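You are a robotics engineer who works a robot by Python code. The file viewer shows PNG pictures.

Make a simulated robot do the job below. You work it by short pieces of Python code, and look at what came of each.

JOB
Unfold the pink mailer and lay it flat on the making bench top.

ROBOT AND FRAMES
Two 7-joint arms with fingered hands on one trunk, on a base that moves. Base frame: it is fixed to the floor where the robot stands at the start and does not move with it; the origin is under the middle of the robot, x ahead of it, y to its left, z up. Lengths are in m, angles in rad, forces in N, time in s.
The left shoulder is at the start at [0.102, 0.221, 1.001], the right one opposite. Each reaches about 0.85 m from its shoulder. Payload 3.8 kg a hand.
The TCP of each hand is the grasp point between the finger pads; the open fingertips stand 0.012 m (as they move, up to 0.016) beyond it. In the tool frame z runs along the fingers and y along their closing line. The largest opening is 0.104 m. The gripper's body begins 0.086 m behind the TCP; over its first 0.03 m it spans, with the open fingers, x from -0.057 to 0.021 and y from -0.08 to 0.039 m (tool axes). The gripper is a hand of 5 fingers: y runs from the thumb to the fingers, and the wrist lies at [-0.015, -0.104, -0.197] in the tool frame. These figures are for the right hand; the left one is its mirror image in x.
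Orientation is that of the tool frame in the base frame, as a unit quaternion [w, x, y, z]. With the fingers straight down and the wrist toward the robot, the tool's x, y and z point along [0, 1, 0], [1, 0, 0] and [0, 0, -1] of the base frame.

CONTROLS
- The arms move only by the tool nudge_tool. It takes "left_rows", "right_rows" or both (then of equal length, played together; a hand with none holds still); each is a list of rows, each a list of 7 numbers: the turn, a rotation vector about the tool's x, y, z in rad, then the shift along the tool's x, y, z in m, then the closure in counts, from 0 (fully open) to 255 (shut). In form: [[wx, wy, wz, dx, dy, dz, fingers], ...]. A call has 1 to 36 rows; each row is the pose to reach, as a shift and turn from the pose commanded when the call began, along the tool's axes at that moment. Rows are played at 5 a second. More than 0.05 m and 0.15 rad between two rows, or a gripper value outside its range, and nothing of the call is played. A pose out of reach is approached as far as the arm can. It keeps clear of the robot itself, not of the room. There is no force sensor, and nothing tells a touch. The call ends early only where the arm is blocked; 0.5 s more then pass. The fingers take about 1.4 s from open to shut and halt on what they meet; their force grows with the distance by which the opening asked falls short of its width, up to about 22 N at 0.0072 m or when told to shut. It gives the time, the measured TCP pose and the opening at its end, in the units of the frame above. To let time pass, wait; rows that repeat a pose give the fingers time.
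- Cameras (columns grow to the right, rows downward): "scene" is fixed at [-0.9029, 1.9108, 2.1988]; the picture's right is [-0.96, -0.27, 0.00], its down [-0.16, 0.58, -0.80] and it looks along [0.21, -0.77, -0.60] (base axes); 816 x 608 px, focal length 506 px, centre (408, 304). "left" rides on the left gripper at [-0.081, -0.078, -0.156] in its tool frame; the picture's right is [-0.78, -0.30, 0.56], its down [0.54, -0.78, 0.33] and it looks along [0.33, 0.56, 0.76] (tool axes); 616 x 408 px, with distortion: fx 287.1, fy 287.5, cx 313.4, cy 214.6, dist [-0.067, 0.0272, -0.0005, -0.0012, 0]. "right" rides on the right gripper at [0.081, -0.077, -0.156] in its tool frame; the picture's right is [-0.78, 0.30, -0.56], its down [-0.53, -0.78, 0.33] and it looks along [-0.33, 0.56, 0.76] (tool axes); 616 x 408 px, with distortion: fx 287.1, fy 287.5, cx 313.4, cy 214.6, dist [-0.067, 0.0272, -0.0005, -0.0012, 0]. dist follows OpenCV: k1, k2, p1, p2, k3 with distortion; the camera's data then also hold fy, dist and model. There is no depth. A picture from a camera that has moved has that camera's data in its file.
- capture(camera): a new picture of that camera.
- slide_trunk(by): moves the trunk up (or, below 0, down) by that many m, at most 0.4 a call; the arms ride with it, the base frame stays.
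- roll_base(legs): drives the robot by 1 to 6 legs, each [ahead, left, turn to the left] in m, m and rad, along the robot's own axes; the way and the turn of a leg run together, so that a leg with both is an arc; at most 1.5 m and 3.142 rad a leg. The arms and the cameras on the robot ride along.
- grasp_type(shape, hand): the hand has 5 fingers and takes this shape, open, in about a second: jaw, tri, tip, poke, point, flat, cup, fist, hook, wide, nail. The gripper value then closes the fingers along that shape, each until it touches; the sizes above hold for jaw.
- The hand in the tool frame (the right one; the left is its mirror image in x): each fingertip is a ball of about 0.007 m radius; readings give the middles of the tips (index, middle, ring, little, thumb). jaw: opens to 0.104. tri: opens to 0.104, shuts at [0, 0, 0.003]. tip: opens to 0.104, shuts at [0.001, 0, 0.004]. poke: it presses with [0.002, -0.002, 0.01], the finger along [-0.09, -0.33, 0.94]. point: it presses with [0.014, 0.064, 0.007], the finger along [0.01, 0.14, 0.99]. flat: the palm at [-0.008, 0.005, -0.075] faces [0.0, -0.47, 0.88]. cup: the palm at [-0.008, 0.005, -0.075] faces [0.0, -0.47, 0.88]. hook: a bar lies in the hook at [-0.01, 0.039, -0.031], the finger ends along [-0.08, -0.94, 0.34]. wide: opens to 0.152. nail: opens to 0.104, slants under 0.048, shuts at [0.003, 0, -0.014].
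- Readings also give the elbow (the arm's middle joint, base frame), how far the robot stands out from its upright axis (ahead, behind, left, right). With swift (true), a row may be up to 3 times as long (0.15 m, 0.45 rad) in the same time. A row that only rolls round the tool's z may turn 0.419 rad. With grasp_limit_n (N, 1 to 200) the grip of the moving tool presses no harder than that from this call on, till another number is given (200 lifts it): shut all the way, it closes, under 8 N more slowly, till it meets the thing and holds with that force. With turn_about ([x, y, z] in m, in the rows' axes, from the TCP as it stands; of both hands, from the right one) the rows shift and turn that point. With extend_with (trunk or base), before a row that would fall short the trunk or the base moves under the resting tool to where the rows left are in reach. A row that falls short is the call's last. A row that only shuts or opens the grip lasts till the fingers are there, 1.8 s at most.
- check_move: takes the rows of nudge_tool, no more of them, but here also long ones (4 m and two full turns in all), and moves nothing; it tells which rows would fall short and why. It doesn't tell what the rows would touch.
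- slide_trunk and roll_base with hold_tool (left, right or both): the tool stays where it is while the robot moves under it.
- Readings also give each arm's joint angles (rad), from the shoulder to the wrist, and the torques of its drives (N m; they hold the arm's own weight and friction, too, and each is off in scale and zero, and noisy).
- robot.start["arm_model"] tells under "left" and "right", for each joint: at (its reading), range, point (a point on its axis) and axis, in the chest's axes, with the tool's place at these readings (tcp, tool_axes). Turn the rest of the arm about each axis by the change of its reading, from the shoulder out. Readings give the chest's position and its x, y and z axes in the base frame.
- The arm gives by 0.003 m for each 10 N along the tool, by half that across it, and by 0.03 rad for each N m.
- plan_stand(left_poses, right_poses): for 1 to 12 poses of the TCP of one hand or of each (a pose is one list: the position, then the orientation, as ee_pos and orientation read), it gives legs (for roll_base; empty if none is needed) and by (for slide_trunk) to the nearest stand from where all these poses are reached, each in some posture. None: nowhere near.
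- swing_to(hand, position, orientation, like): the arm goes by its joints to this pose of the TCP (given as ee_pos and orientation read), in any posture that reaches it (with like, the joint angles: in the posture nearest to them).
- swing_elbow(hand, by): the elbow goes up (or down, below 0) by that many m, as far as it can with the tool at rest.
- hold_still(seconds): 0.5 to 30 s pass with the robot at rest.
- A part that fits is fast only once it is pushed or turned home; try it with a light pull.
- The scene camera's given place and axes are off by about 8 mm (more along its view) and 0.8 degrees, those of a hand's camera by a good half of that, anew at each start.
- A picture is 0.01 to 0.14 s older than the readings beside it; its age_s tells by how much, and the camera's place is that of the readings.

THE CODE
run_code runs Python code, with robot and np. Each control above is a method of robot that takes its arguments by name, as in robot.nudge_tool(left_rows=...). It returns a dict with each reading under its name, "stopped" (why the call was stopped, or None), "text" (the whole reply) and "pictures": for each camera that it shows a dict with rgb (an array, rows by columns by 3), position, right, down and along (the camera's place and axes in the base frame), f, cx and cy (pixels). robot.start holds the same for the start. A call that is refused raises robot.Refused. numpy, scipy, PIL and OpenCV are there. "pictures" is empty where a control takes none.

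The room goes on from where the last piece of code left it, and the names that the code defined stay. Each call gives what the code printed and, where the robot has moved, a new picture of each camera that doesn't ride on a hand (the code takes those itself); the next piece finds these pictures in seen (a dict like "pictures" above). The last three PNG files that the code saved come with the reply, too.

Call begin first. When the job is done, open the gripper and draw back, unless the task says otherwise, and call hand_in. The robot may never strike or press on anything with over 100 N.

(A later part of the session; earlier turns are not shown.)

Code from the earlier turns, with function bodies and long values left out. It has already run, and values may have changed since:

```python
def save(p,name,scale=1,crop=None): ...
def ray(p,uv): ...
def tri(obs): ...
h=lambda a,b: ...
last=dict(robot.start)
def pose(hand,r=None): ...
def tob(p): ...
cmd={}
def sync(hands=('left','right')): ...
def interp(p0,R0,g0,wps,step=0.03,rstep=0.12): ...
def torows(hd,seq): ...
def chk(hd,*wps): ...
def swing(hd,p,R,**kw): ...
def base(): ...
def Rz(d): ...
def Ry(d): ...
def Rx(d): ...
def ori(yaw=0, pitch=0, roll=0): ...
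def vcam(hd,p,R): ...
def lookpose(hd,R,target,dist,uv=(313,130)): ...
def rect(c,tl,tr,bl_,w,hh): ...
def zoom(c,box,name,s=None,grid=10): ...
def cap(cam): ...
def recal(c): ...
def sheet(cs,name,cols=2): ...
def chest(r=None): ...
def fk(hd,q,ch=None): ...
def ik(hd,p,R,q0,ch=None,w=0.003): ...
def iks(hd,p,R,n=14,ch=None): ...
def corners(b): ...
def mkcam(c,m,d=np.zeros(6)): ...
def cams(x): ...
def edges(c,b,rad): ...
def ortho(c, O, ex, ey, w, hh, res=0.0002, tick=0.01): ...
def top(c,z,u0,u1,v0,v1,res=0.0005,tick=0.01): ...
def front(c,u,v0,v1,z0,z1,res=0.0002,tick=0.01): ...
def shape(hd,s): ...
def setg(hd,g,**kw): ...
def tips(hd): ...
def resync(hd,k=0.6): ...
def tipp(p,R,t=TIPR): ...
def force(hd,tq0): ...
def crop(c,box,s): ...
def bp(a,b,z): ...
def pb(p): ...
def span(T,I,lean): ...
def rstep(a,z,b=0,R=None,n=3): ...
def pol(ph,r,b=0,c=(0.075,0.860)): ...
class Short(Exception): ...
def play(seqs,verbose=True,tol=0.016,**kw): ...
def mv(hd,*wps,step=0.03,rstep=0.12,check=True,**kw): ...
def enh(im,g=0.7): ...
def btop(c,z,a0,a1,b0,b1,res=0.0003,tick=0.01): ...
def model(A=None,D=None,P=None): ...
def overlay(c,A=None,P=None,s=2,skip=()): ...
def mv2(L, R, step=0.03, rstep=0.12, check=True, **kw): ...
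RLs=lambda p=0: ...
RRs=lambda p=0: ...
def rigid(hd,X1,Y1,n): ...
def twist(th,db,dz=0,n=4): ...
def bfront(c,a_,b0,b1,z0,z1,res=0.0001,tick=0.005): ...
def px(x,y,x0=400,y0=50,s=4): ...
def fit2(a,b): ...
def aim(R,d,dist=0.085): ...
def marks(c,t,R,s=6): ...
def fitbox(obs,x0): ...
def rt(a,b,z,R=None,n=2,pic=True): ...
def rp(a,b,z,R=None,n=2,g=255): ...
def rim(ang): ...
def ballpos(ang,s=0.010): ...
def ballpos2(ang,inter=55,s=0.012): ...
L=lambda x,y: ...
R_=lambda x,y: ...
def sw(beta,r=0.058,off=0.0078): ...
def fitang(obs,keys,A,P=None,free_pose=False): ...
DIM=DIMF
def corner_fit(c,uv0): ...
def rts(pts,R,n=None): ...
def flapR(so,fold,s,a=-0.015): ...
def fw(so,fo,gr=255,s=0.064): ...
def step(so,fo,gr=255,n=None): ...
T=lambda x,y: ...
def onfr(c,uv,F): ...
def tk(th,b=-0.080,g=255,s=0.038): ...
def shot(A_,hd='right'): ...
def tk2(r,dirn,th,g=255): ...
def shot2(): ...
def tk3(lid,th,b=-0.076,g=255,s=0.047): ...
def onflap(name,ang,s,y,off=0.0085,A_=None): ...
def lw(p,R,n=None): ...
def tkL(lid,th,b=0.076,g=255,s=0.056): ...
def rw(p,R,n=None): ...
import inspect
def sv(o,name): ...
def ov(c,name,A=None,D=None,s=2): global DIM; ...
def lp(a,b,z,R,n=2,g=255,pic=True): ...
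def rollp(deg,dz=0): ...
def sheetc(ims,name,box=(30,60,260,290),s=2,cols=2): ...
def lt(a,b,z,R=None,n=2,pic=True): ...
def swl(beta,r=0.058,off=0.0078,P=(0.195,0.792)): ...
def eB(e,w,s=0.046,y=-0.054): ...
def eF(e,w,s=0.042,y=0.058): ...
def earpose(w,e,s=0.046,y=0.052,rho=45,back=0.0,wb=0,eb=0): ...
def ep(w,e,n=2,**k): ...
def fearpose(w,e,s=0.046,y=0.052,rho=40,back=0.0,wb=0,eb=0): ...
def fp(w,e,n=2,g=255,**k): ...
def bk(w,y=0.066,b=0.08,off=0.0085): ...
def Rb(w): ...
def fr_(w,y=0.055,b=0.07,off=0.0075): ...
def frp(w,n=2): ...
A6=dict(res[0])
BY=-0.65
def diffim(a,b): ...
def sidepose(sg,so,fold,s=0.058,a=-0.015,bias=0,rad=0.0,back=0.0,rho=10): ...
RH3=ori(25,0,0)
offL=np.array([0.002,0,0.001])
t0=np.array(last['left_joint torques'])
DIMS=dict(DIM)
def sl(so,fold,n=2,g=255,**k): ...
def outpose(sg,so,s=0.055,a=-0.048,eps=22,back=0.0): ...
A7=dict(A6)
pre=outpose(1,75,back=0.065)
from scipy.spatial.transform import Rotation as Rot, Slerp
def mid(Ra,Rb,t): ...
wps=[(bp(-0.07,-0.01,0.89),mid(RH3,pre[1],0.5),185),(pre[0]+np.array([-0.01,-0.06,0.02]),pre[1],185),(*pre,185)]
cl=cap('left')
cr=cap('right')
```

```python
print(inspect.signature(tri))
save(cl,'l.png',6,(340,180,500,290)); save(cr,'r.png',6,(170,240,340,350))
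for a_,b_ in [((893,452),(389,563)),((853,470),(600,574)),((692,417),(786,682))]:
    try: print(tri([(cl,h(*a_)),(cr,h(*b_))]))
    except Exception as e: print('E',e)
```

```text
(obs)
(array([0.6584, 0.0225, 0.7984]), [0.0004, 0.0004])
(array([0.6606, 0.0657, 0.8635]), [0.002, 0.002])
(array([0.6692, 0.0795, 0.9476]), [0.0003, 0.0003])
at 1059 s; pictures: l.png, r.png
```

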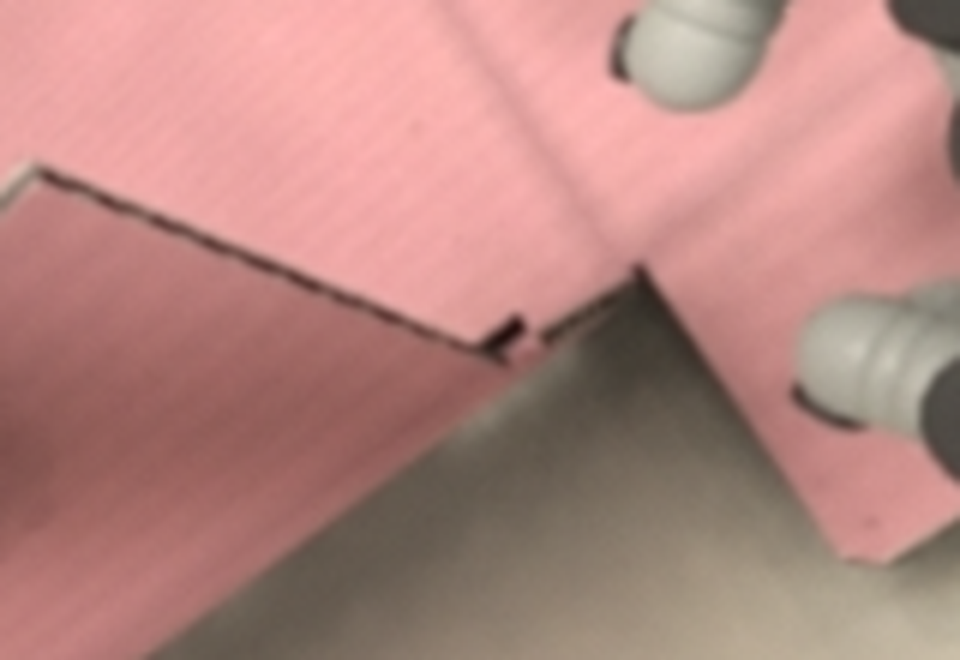

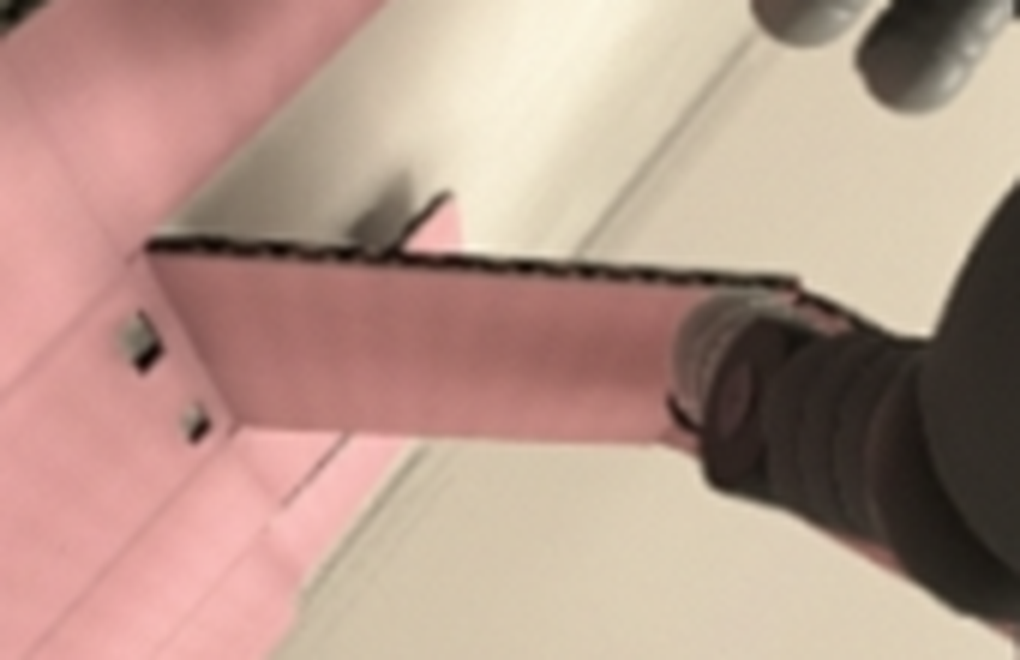

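```python
B0=np.array([0.6584,0.0225,0.7984]); T0=np.array([0.6606,0.0657,0.8635]); I0=np.array([0.6692,0.0795,0.9476])
def edgepose(B0,T0,sg,s=0.054,dep=0.022,eps=22,back=0.0):
    e=(T0-B0)/np.linalg.norm(T0-B0)
    ax=np.array([1.,0,0]); ax=ax-e*(ax@e); ax/=np.linalg.norm(ax)
    y=np.cross(e,ax)*sg
    z=np.cos(np.radians(eps))*ax-np.sin(np.radians(eps))*e
    return B0+s*e+dep*ax-back*z,np.column_stack([np.cross(y,z),y,z])
P=edgepose(B0,T0,1); print(P[0],P[1].round(2))
mv('right',(*edgepose(B0,T0,1,back=0.055),185),(*edgepose(B0,T0,1,back=0.035),185))
ims=[cap('left'),cap('right')]
mv('right',(P[0]-np.array([0.002,0,0]),P[1],185,4))
setg('right',255,grasp_limit_n=200)
print(last['right_fingertips'])
cl=cap('left'); cr=cap('right'); ims+=[cl,cr]; sheet(ims,'s.png')
```

```text
[0.6819 0.052  0.8429] [[-0.4   0.    0.92]
 [-0.51  0.83 -0.22]
 [-0.76 -0.55 -0.33]]
right at [0.6508 0.0578 0.8539] err [ 0.001  -0.0019 -0.0006] 0.005 w 0.0273
right at [0.6818 0.0495 0.8404] err [ 0.0019 -0.0025 -0.0025] 0.005 w 0.0273
[[0.0078, 0.0049, 0.0028], [-0.0063, 0.0061, 0.0034], [-0.0256, -0.0069, -0.0579], [-0.0354, -0.0079, -0.0637], [0.0012, -0.0067, 0.0024]]
at 1063 s; pictures: scene, s.png
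```

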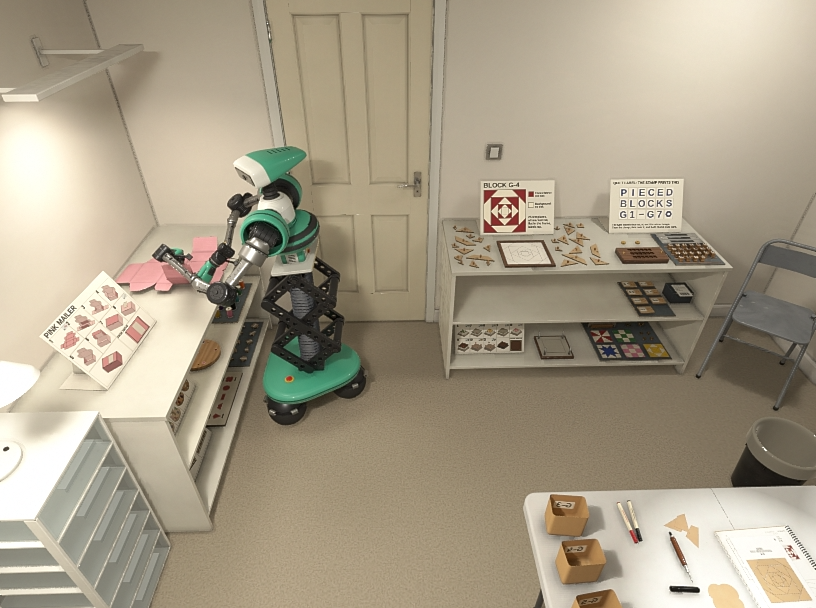

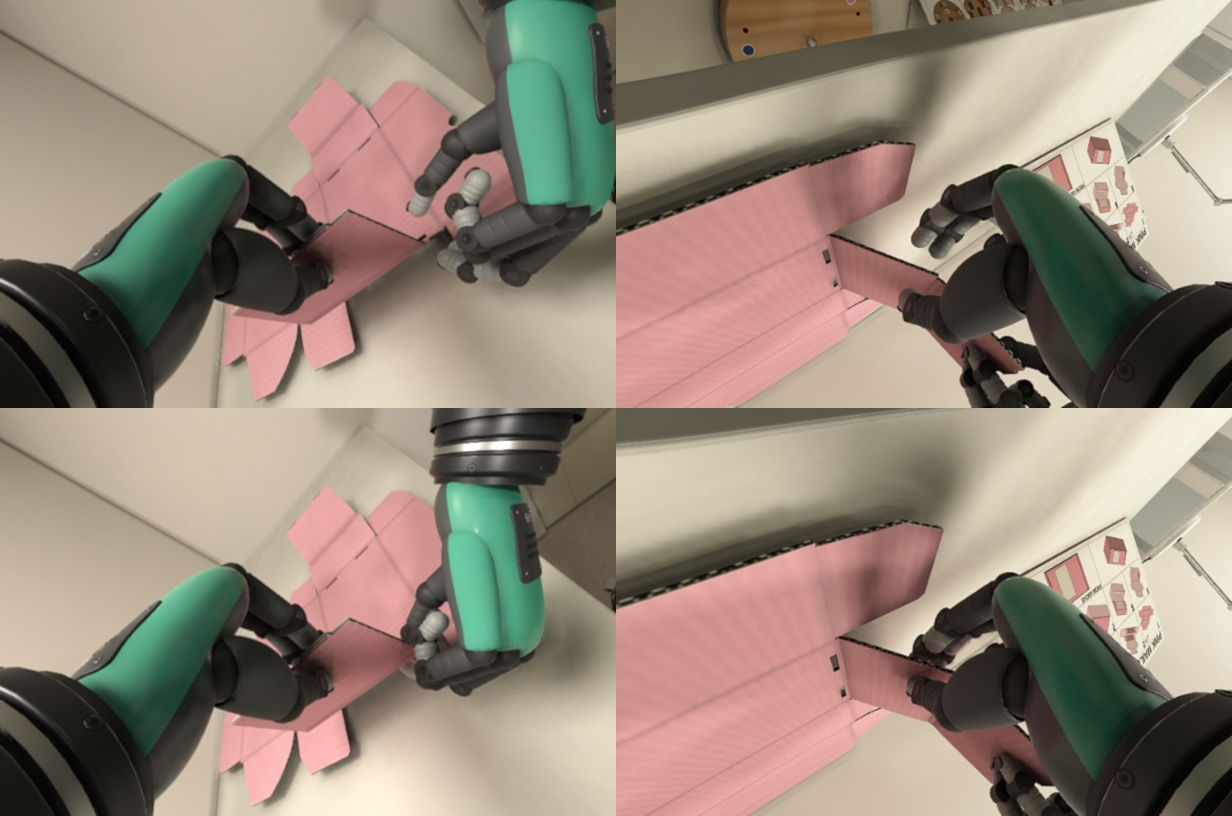

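```python
pL0,RL0=[np.array(x) for x in cmd['left'][:2]]
pLm,_=pose('left'); print(pL0,pLm)
axh=np.array([0.999,0.018,-0.046]); axh/=np.linalg.norm(axh)
piv=T0+np.array([0,0.0005,0.002])
def bendL(d,extra=0,n=2,rad=0):
    Q=Rot.from_rotvec(-np.radians(d)*axh).as_matrix(); Q2=Rot.from_rotvec(-np.radians(d-extra)*axh).as_matrix()
    v=pL0-piv; vr=v-axh*(v@axh)
    return (piv+Q@(v+rad*vr/np.linalg.norm(vr)),Q2@RL0,255,n)
print(bendL(56)[0])
mv('left',*[bendL(d,min(8,d/3)) for d in (8,16,24,32,40)])
cl=cap('left'); cr=cap('right'); save(cl,'l.png',2); save(cr,'r.png',2); print(pose('left')[0],pose('right')[0])
```

```text
[0.7148 0.0759 0.9271] [0.7154 0.0747 0.9254]
[0.7123 0.1251 0.8917]
left at [0.7124 0.116  0.9036] err [-0.0008  0.0011 -0.0029] 0.011 w 0.0
[0.7124 0.116  0.9036] [0.6807 0.0507 0.8411]
at 1066 s; pictures: scene, l.png, r.png
```

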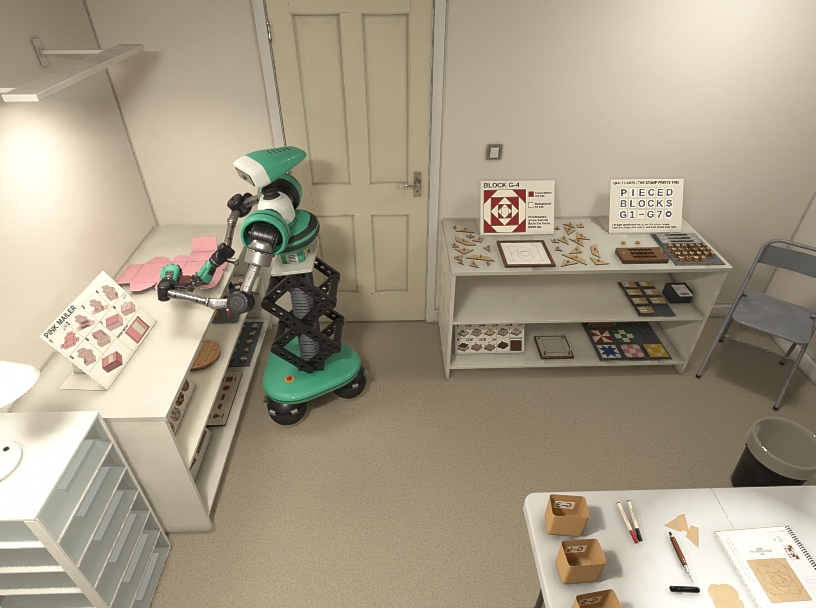

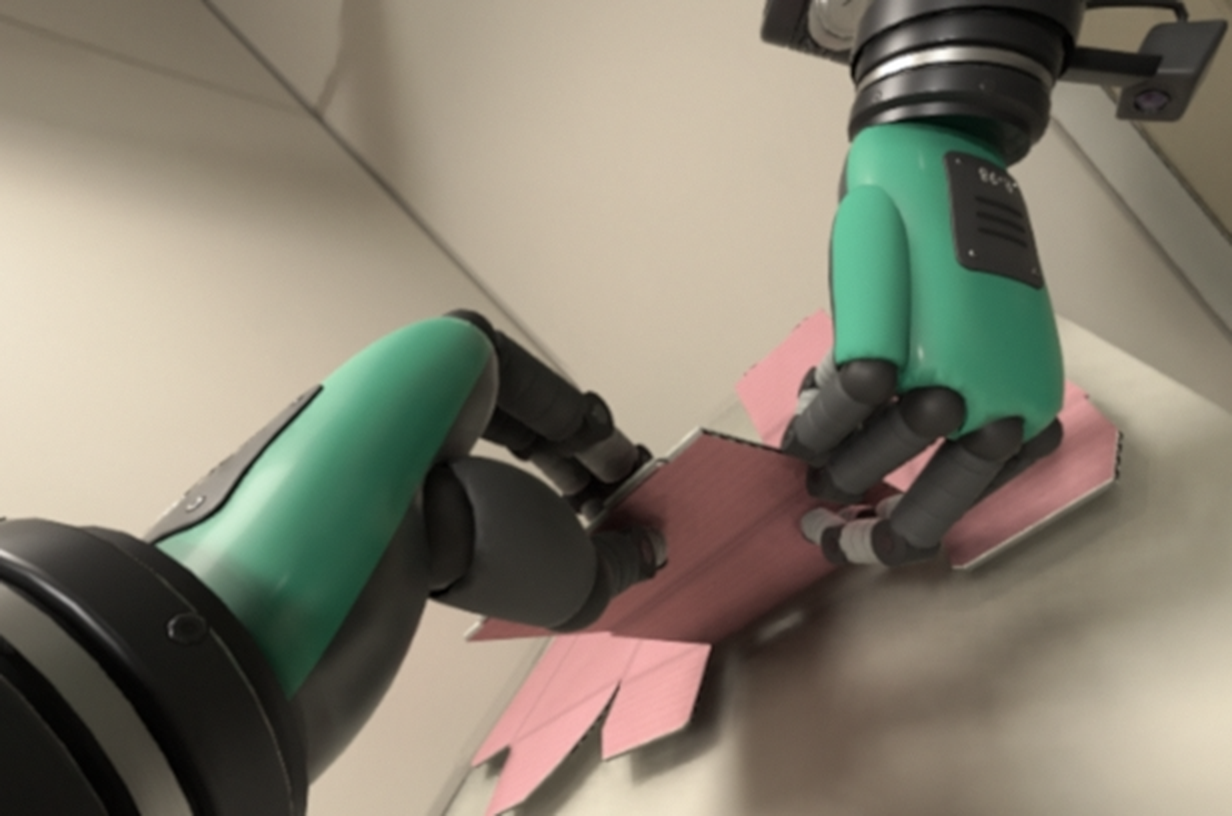

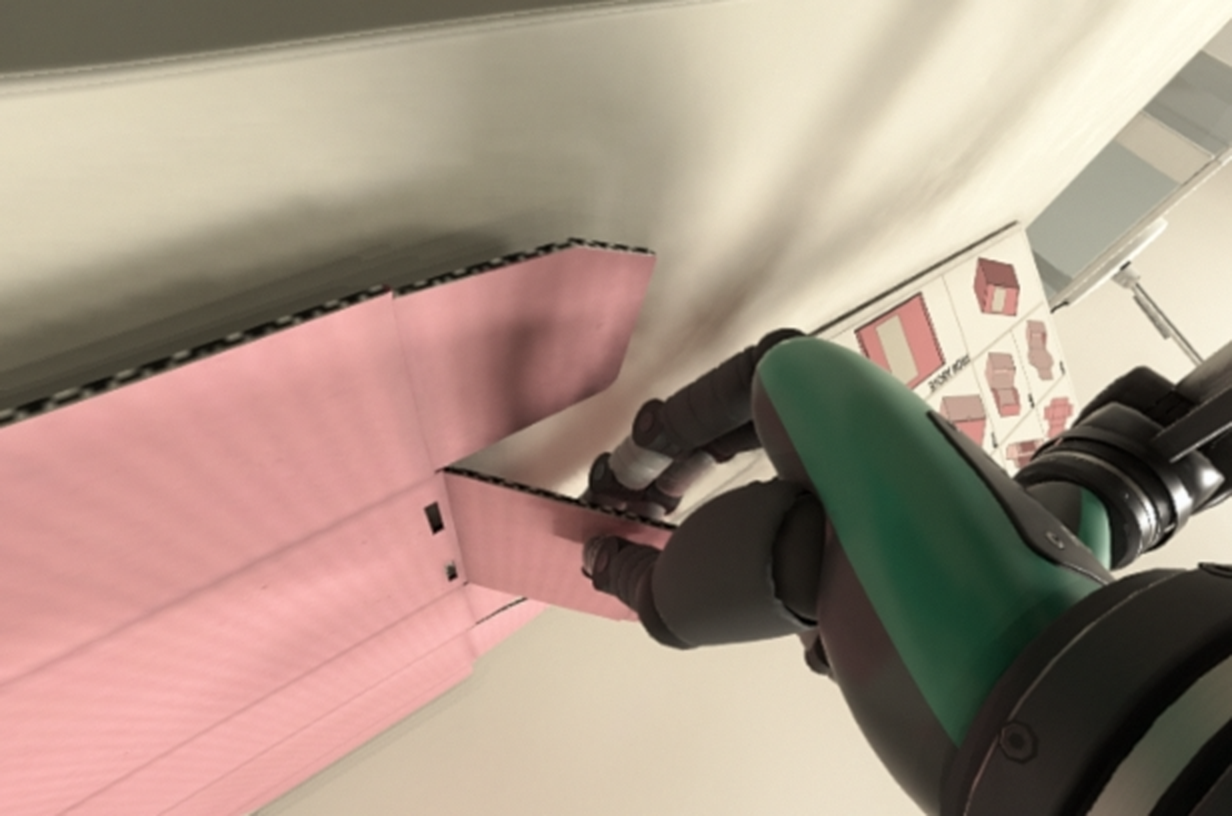

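```python
def onu(c,uv,u):
    o=np.array(c['position']); d=ray(c,uv)
    if isinstance(d,tuple): o,d=d
    return o+d*(u-o[0])/d[0]
def slope(p,q,sg=1): return round(np.degrees(np.arctan2(q[2]-p[2],sg*(q[1]-p[1]))),1)
fb=onu(cr,h(443,468),0.659); fm=onu(cr,h(670,525),0.6605); print('outer front',fb.round(4),fm.round(4),slope(fb,fm))
bb=onu(cr,h(464,583),0.798); bt=onu(cr,h(620,618),0.80); print('outer back',bb.round(4),bt.round(4),slope(bb,bt))
ft=onu(cl,h(702,430),0.667); f2=onu(cl,h(780,451),0.666); print('inner front',f2.round(4),ft.round(4),slope(f2,ft))
it=onu(cl,h(466,640),0.797); i2=onu(cl,h(612,635),0.797); ob=onu(cl,h(710,645),0.799); print('inner back',i2.round(4),it.round(4),slope(i2,it),ob.round(4))
```

```text
outer front [0.659  0.0144 0.802 ] [0.6605 0.0607 0.8529] 47.7
outer back [0.798  0.0193 0.7961] [0.8    0.0743 0.8556] 47.2
inner front [0.666  0.0946 0.8885] [0.667  0.1261 0.9159] 40.9
inner back [0.797  0.0727 0.8567] [0.797  0.1291 0.9106] 43.7 [0.799  0.0233 0.799 ]
at 1066 s; pictures: none, as the robot has not moved
```

```python
pR0,RR0=[np.array(x) for x in cmd['right'][:2]]
def twR(d,n=2,shift=0):
    Q=Rot.from_rotvec(np.radians(d)*axh).as_matrix()
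    Qs=Rot.from_rotvec(np.radians(shift)*axh).as_matrix()
    return (piv+Qs@(pR0-piv),Q@RR0,255,n)
mv('right',twR(7,shift=3),twR(14,shift=6))
mv('left',bendL(47,8),bendL(54,8))
cl=cap('left'); cr=cap('right'); save(cl,'l.png',2); save(cr,'r.png',2); print(last['right_fingertips'],last['left_fingertips'])
```

```text
right at [0.6806 0.0529 0.8397] err [ 0.0007 -0.0015 -0.0018] 0.012 w 0.0
left at [0.7133 0.1239 0.8921] err [ 0.0008 -0.0001 -0.0016] 0.009 w 0.0
[[0.0084, 0.0033, 0.0017], [-0.0116, 0.007, 0.0035], [-0.026, -0.0042, -0.0649], [-0.0366, -0.0056, -0.0712], [-0.0023, -0.0073, 0.0017]] [[-0.0058, 0.005, 0.0028], [0.0069, 0.0032, 0.0024], [0.0256, -0.0037, -0.0663], [0.0376, -0.0059, -0.0702], [-0.0006, -0.0084, 0.0019]]
at 1069 s; pictures: scene, l.png, r.png
```

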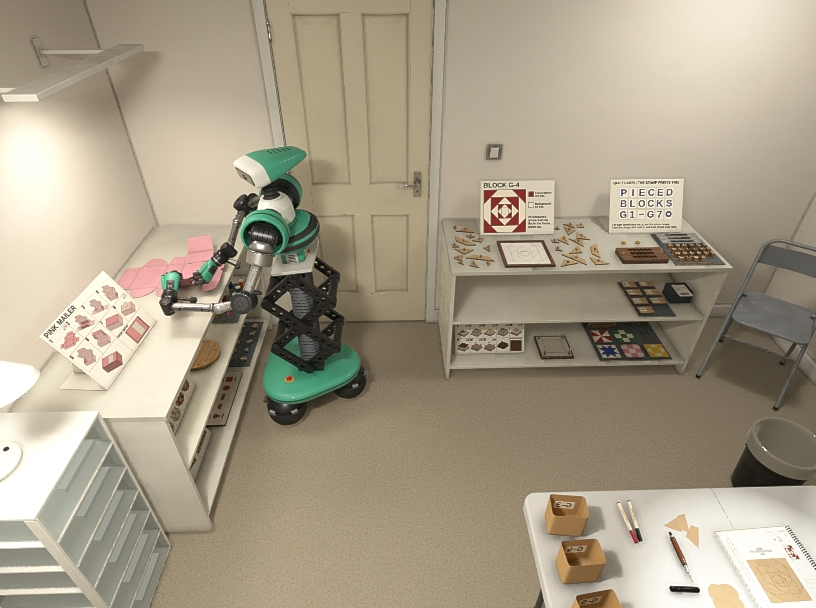

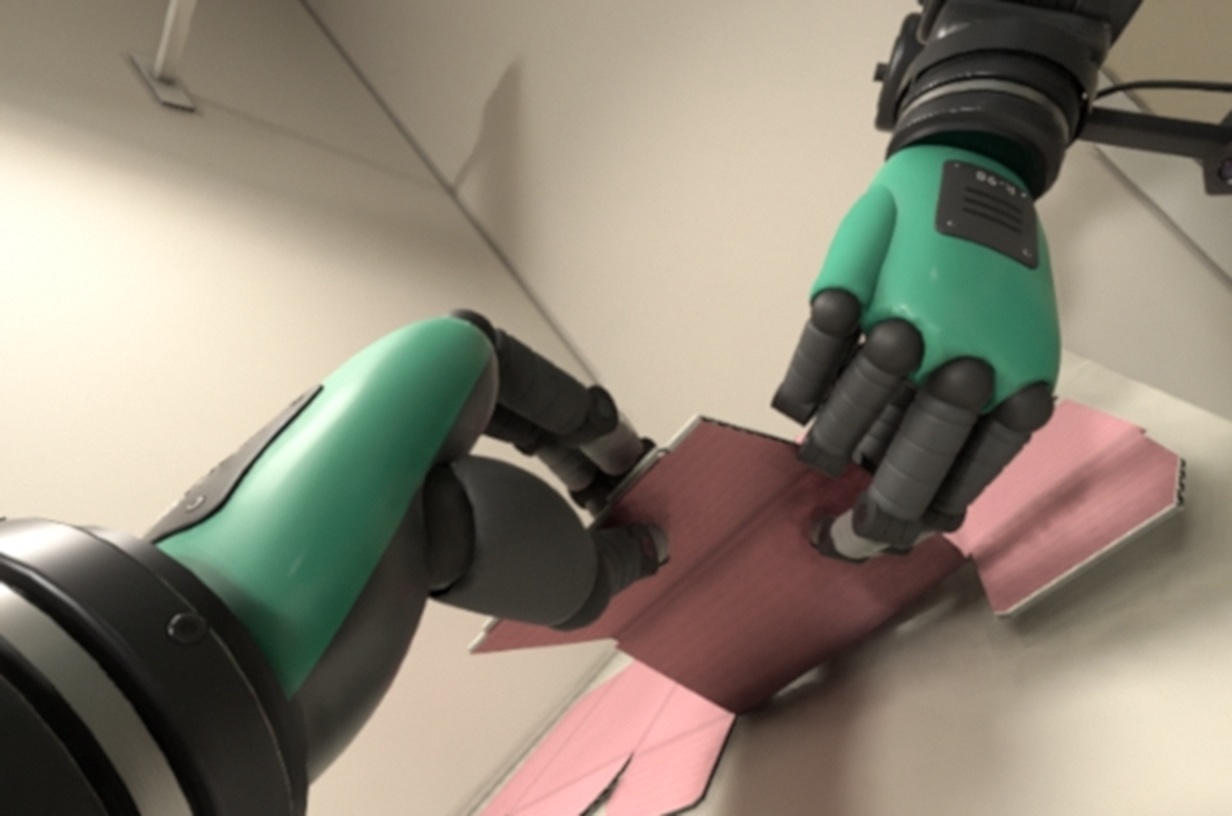

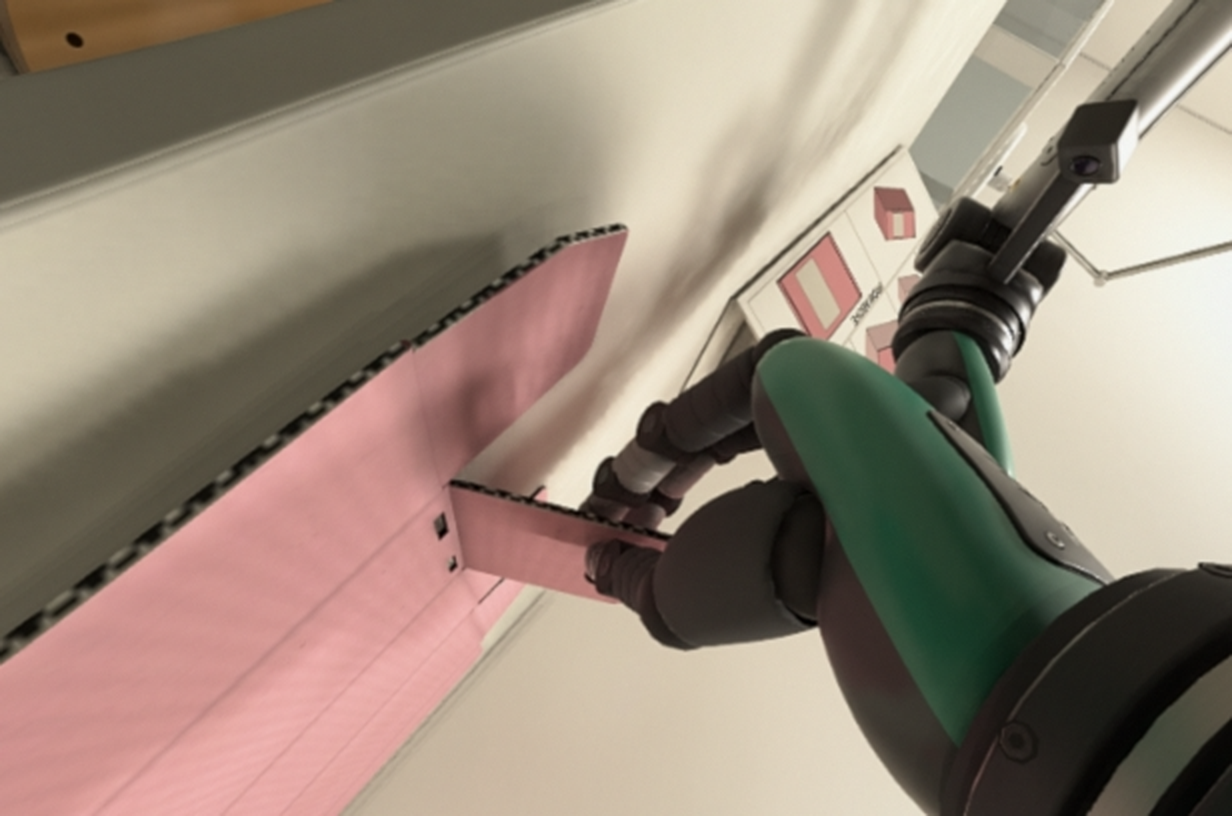

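```python
fb=onu(cr,h(450,483),0.659); fm=onu(cr,h(668,539),0.6605); print('outer front',fb.round(4),fm.round(4),slope(fb,fm))
bb=onu(cr,h(464,567),0.798); bt=onu(cr,h(612,602),0.80); print('outer back',bb.round(4),bt.round(4),slope(bb,bt))
ft=onu(cl,h(699,418),0.667); f2=onu(cl,h(797,443),0.666); print('inner front',f2.round(4),ft.round(4),slope(f2,ft))
it=onu(cl,h(470,652),0.797); i2=onu(cl,h(612,638),0.797); ob=onu(cl,h(737,714),0.799); ot=onu(cl,h(617,647),0.799); print('inner back',i2.round(4),it.round(4),slope(i2,it),'outer back',ob.round(4),ot.round(4),slope(ob,ot))
save(cl,'l.png',8,(280,280,400,380))
```

```text
outer front [0.659  0.0262 0.7972] [0.6605 0.0574 0.8556] 61.9
outer back [0.798  0.0388 0.7827] [0.8    0.0762 0.8515] 61.4
inner front [0.666  0.0797 0.8801] [0.667  0.1312 0.905 ] 25.7
inner back [0.797  0.0736 0.8568] [0.797  0.1407 0.8921] 27.8 outer back [0.799  0.0299 0.7811] [0.799  0.0724 0.8518] 59.0
at 1069 s; pictures: l.png
```

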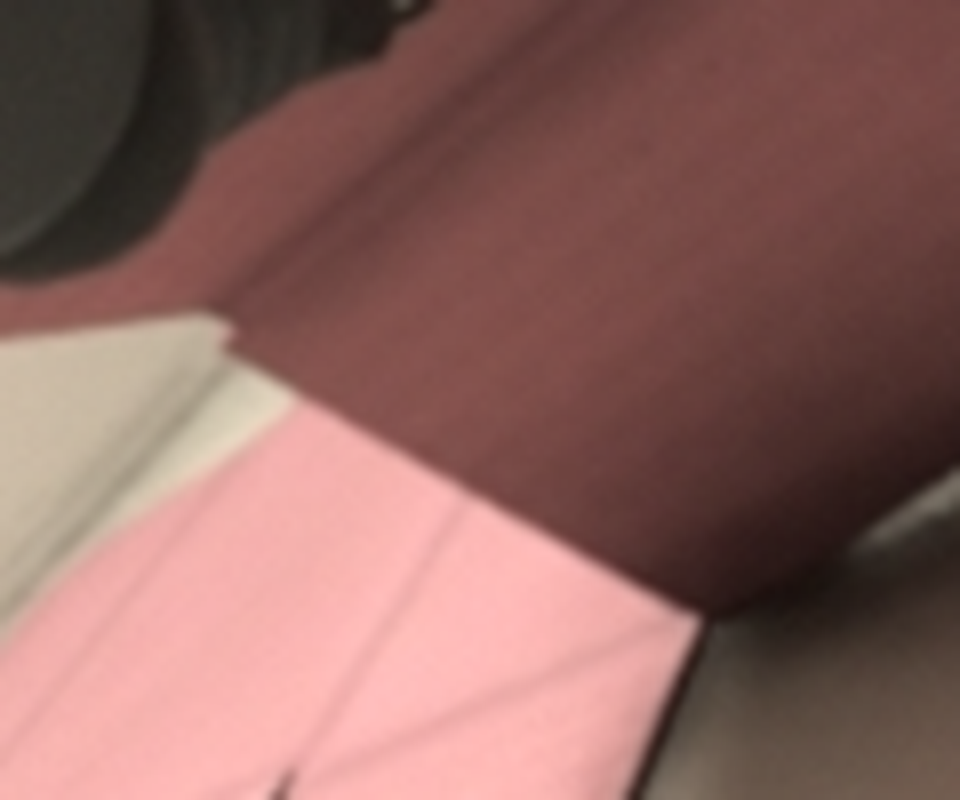

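```python
mv('left',bendL(46,6),bendL(38,4))
mv('right',twR(7,shift=3),twR(0,shift=0))
mv('left',bendL(31,3),bendL(24,3))
mv('right',(pR0,RR0,185,4))
mv('right',(*edgepose(B0,T0,1,back=0.035),185),(*edgepose(B0,T0,1,back=0.07),185))
cl=cap('left'); cr=cap('right'); save(cl,'l.png',2); save(cr,'r.png',2)
print(cr['position'])
```

```text
left at [0.7134 0.1133 0.9072] err [ 0.0001 -0.0001 -0.001 ] 0.014 w 0.0
right at [0.6808 0.0506 0.8414] err [ 0.0009 -0.0014 -0.0015] 0.004 w 0.0002
left at [0.7124 0.1027 0.9165] err [-0.0016  0.0016 -0.0015] 0.008 w 0.0
right at [0.6791 0.0513 0.8413] err [-0.0008 -0.0007 -0.0016] 0.005 w 0.0308
right at [0.6181 0.0662 0.8654] err [ 0.0004 -0.0013 -0.0008] 0.005 w 0.0308
[ 0.4414 -0.0007  0.8995]
at 1077 s; pictures: scene, l.png, r.png
```

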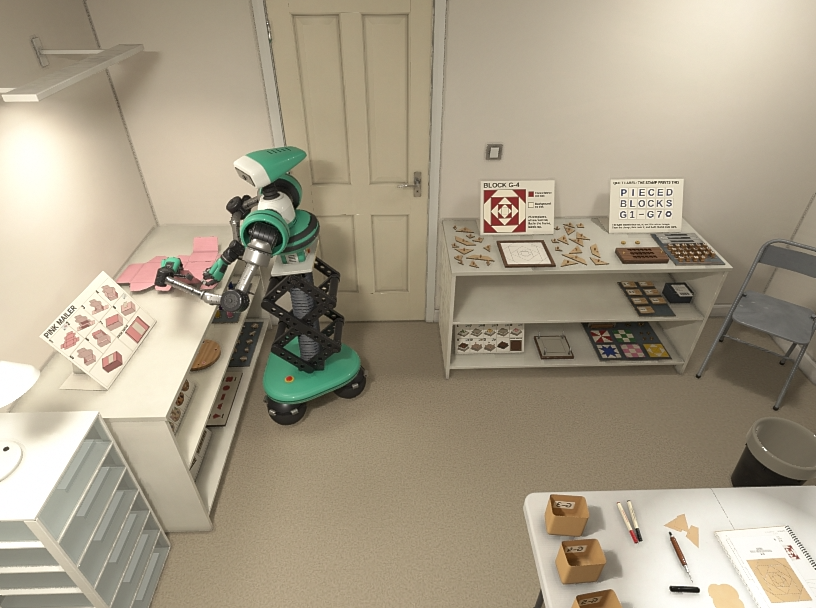

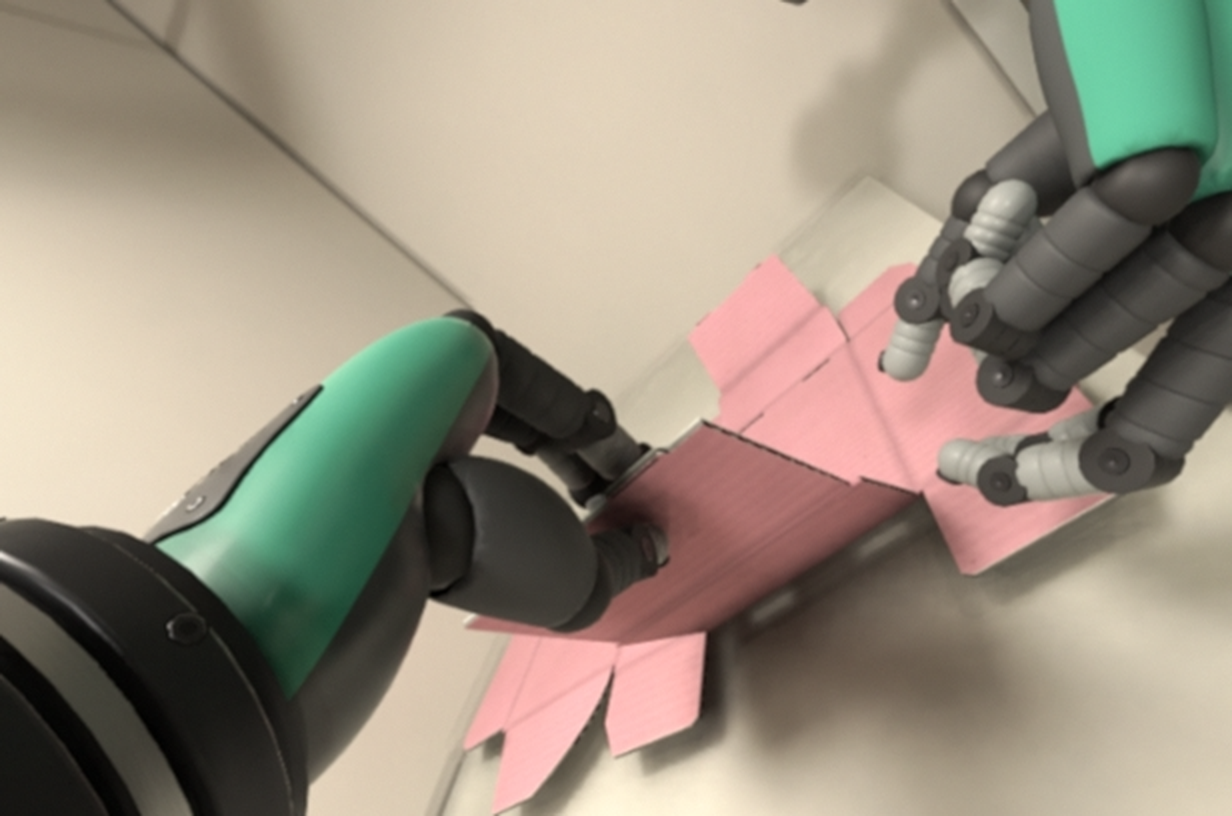

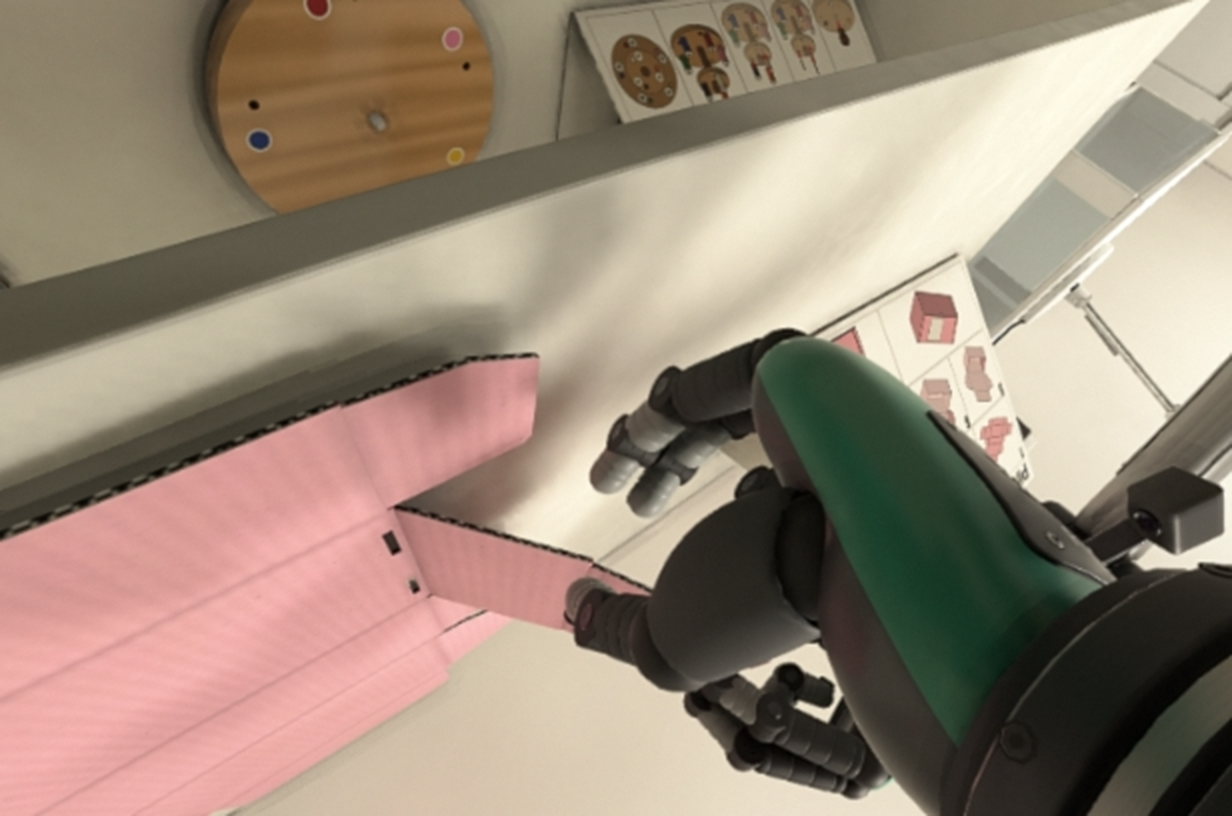

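```python
save(cr,'r.png',16,(265,255,335,305)); save(cl,'l.png',12,(385,215,470,265))
for a_,b_ in [((921,491),(394,508)),((861,478),(592,561))]:
    print(tri([(cl,h(*a_)),(cr,h(*b_))]))
print(onu(cl,h(702,421),0.667))
```

```text
(array([0.658 , 0.0186, 0.8003]), [0.001, 0.001])
(array([0.6583, 0.0702, 0.8605]), [0.0007, 0.0007])
[0.667  0.1077 0.9311]
at 1077 s; pictures: r.png, l.png
```

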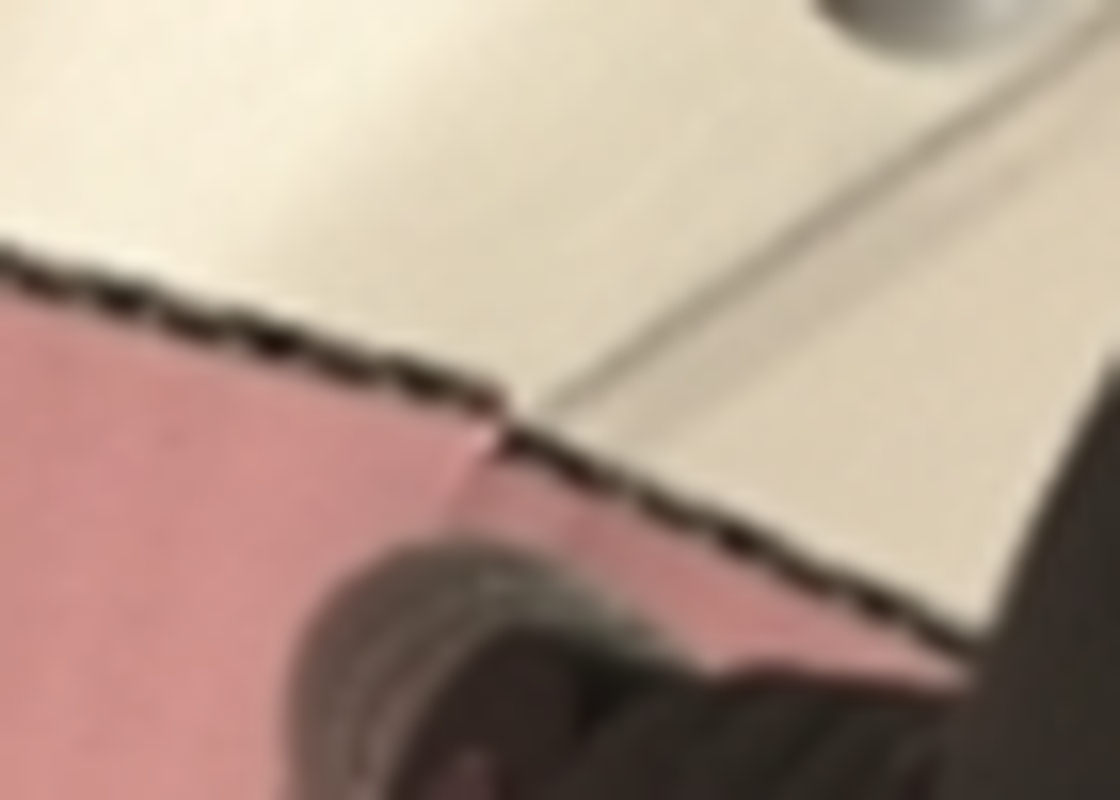

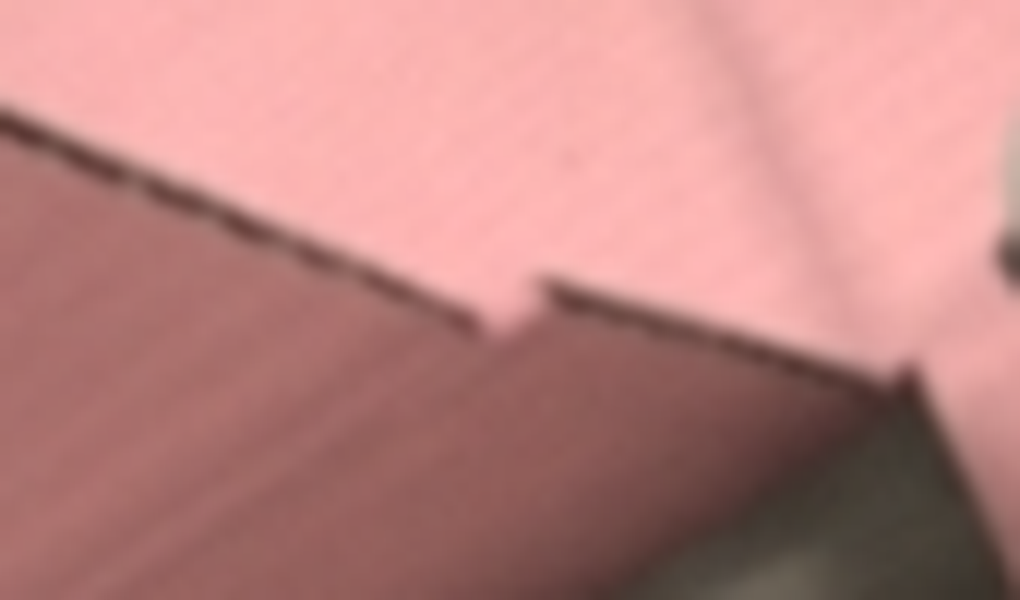

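```python
mv('right',(pre[0]+np.array([-0.01,-0.07,0.03]),pre[1],185),(bp(-0.06,-0.06,0.92),mid(RH3,pre[1],0.4),185))
BX=np.array([0.7262,-0.052,0.])
def sl(so,fold,n=2,g=255,**k):
    P=sidepose(1,so,fold,s=0.0605,**k); return (P[0]+offL,P[1],g,n)
print(cmd['left'][0],sl(48,8)[0],sl(34,2)[0])
mv('left',sl(48,8,4),sl(41,4,3),sl(34,2,3))
cl=cap('left'); cr=cap('right'); A7=dict(A6); A7.update(sL=34,aL=2,iL=0)
ov(cl,'l.png',A=A7); ov(cr,'r.png',A=A7);
```

```text
right at [ 0.6663 -0.1288  0.9183] err [ 0.0008 -0.0011 -0.0017] 0.003 w 0.0308
[0.714  0.1011 0.918 ] [0.7155 0.1532 0.8995] [0.7159 0.1826 0.8686]
left at [0.7146 0.1818 0.866 ] err [-0.0012 -0.0007 -0.0026] 0.009 w 0.0
at 1083 s; pictures: scene, l.png, r.png
```

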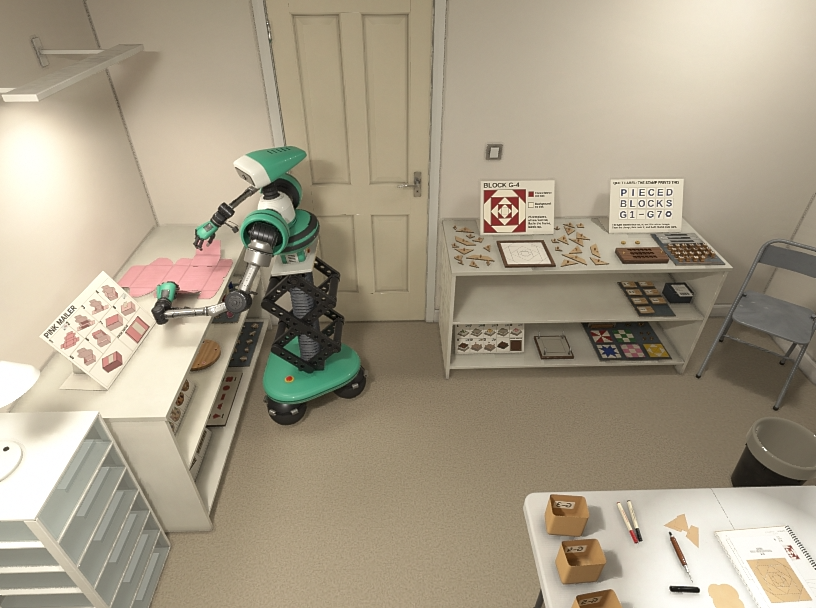

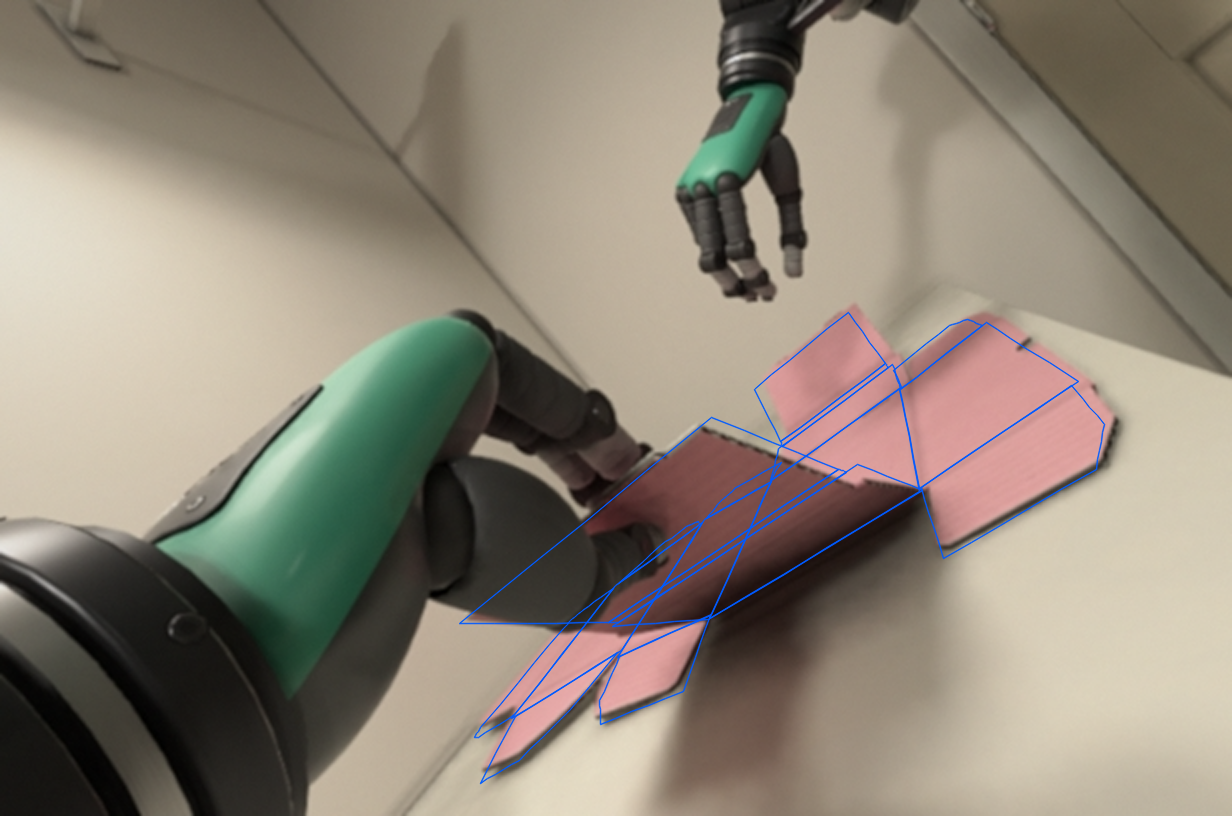

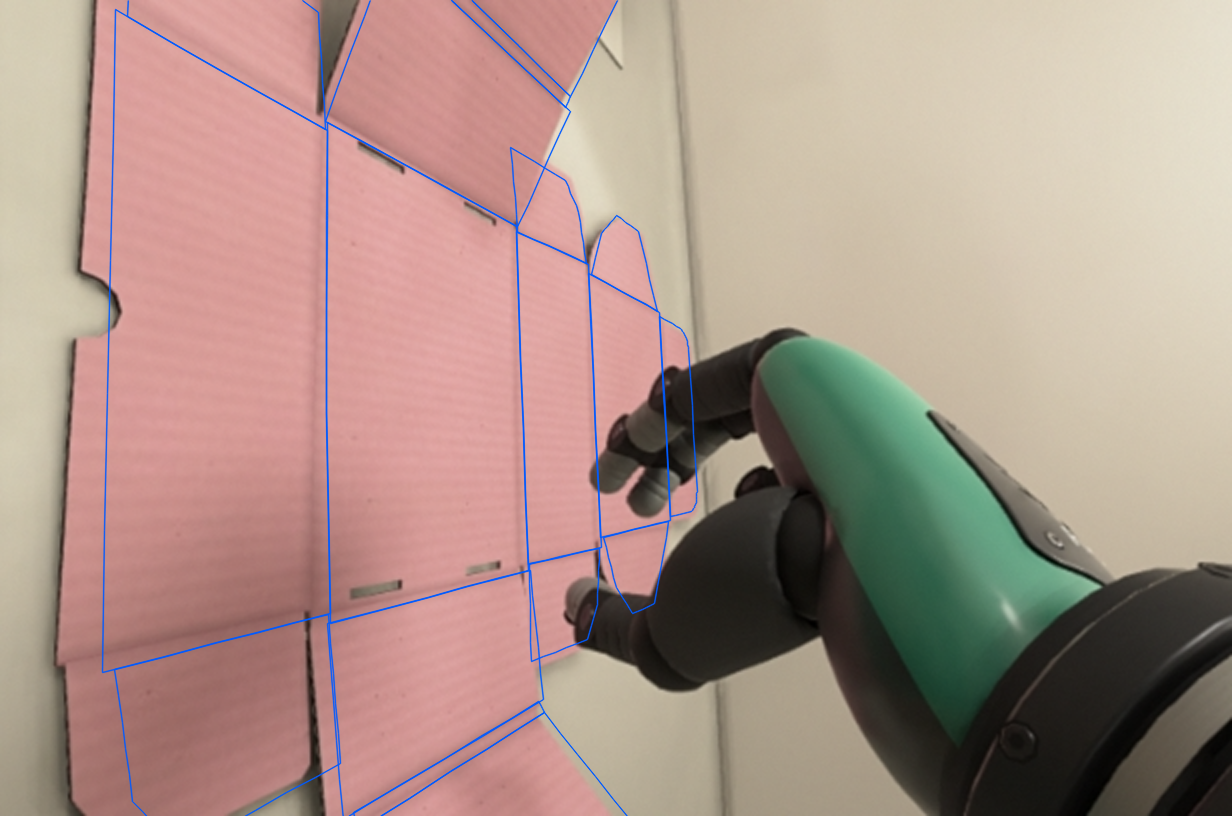

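```python
mv('left',sl(34,2,4,185),sl(34,2,2,185,back=0.02),sl(34,2,2,185,back=0.045))
c0=cap('left')
p_,R_=cmd['left'][:2]
mv('left',(p_+np.array([0,0,0.04]),R_,185),(bp(-0.04,0.24,0.96),ori(-70,15,0),185))
shape('left','point')
mv('right',(bp(0,-0.06,0.92),RH3,185))
cl=cap('left'); cr=cap('right'); A7=dict(A6); A7.update(sL=20,aL=0,iL=0)
ov(cl,'l.png',A=A7); ov(cr,'r.png',A=A7); save(c0,'s.png',2)
```

```text
left at [0.7075 0.2183 0.8933] err [-0.0009 -0.0002 -0.0013] 0.009 w 0.0283
left at [0.6873 0.1886 0.9588] err [-0.0016  0.0002 -0.0012] 0.01 w 0.0283
right at [ 0.7261 -0.1127  0.9182] err [ 0.0006 -0.0007 -0.0018] 0.005 w 0.0308
at 1092 s; pictures: scene, l.png, r.png, s.png
```

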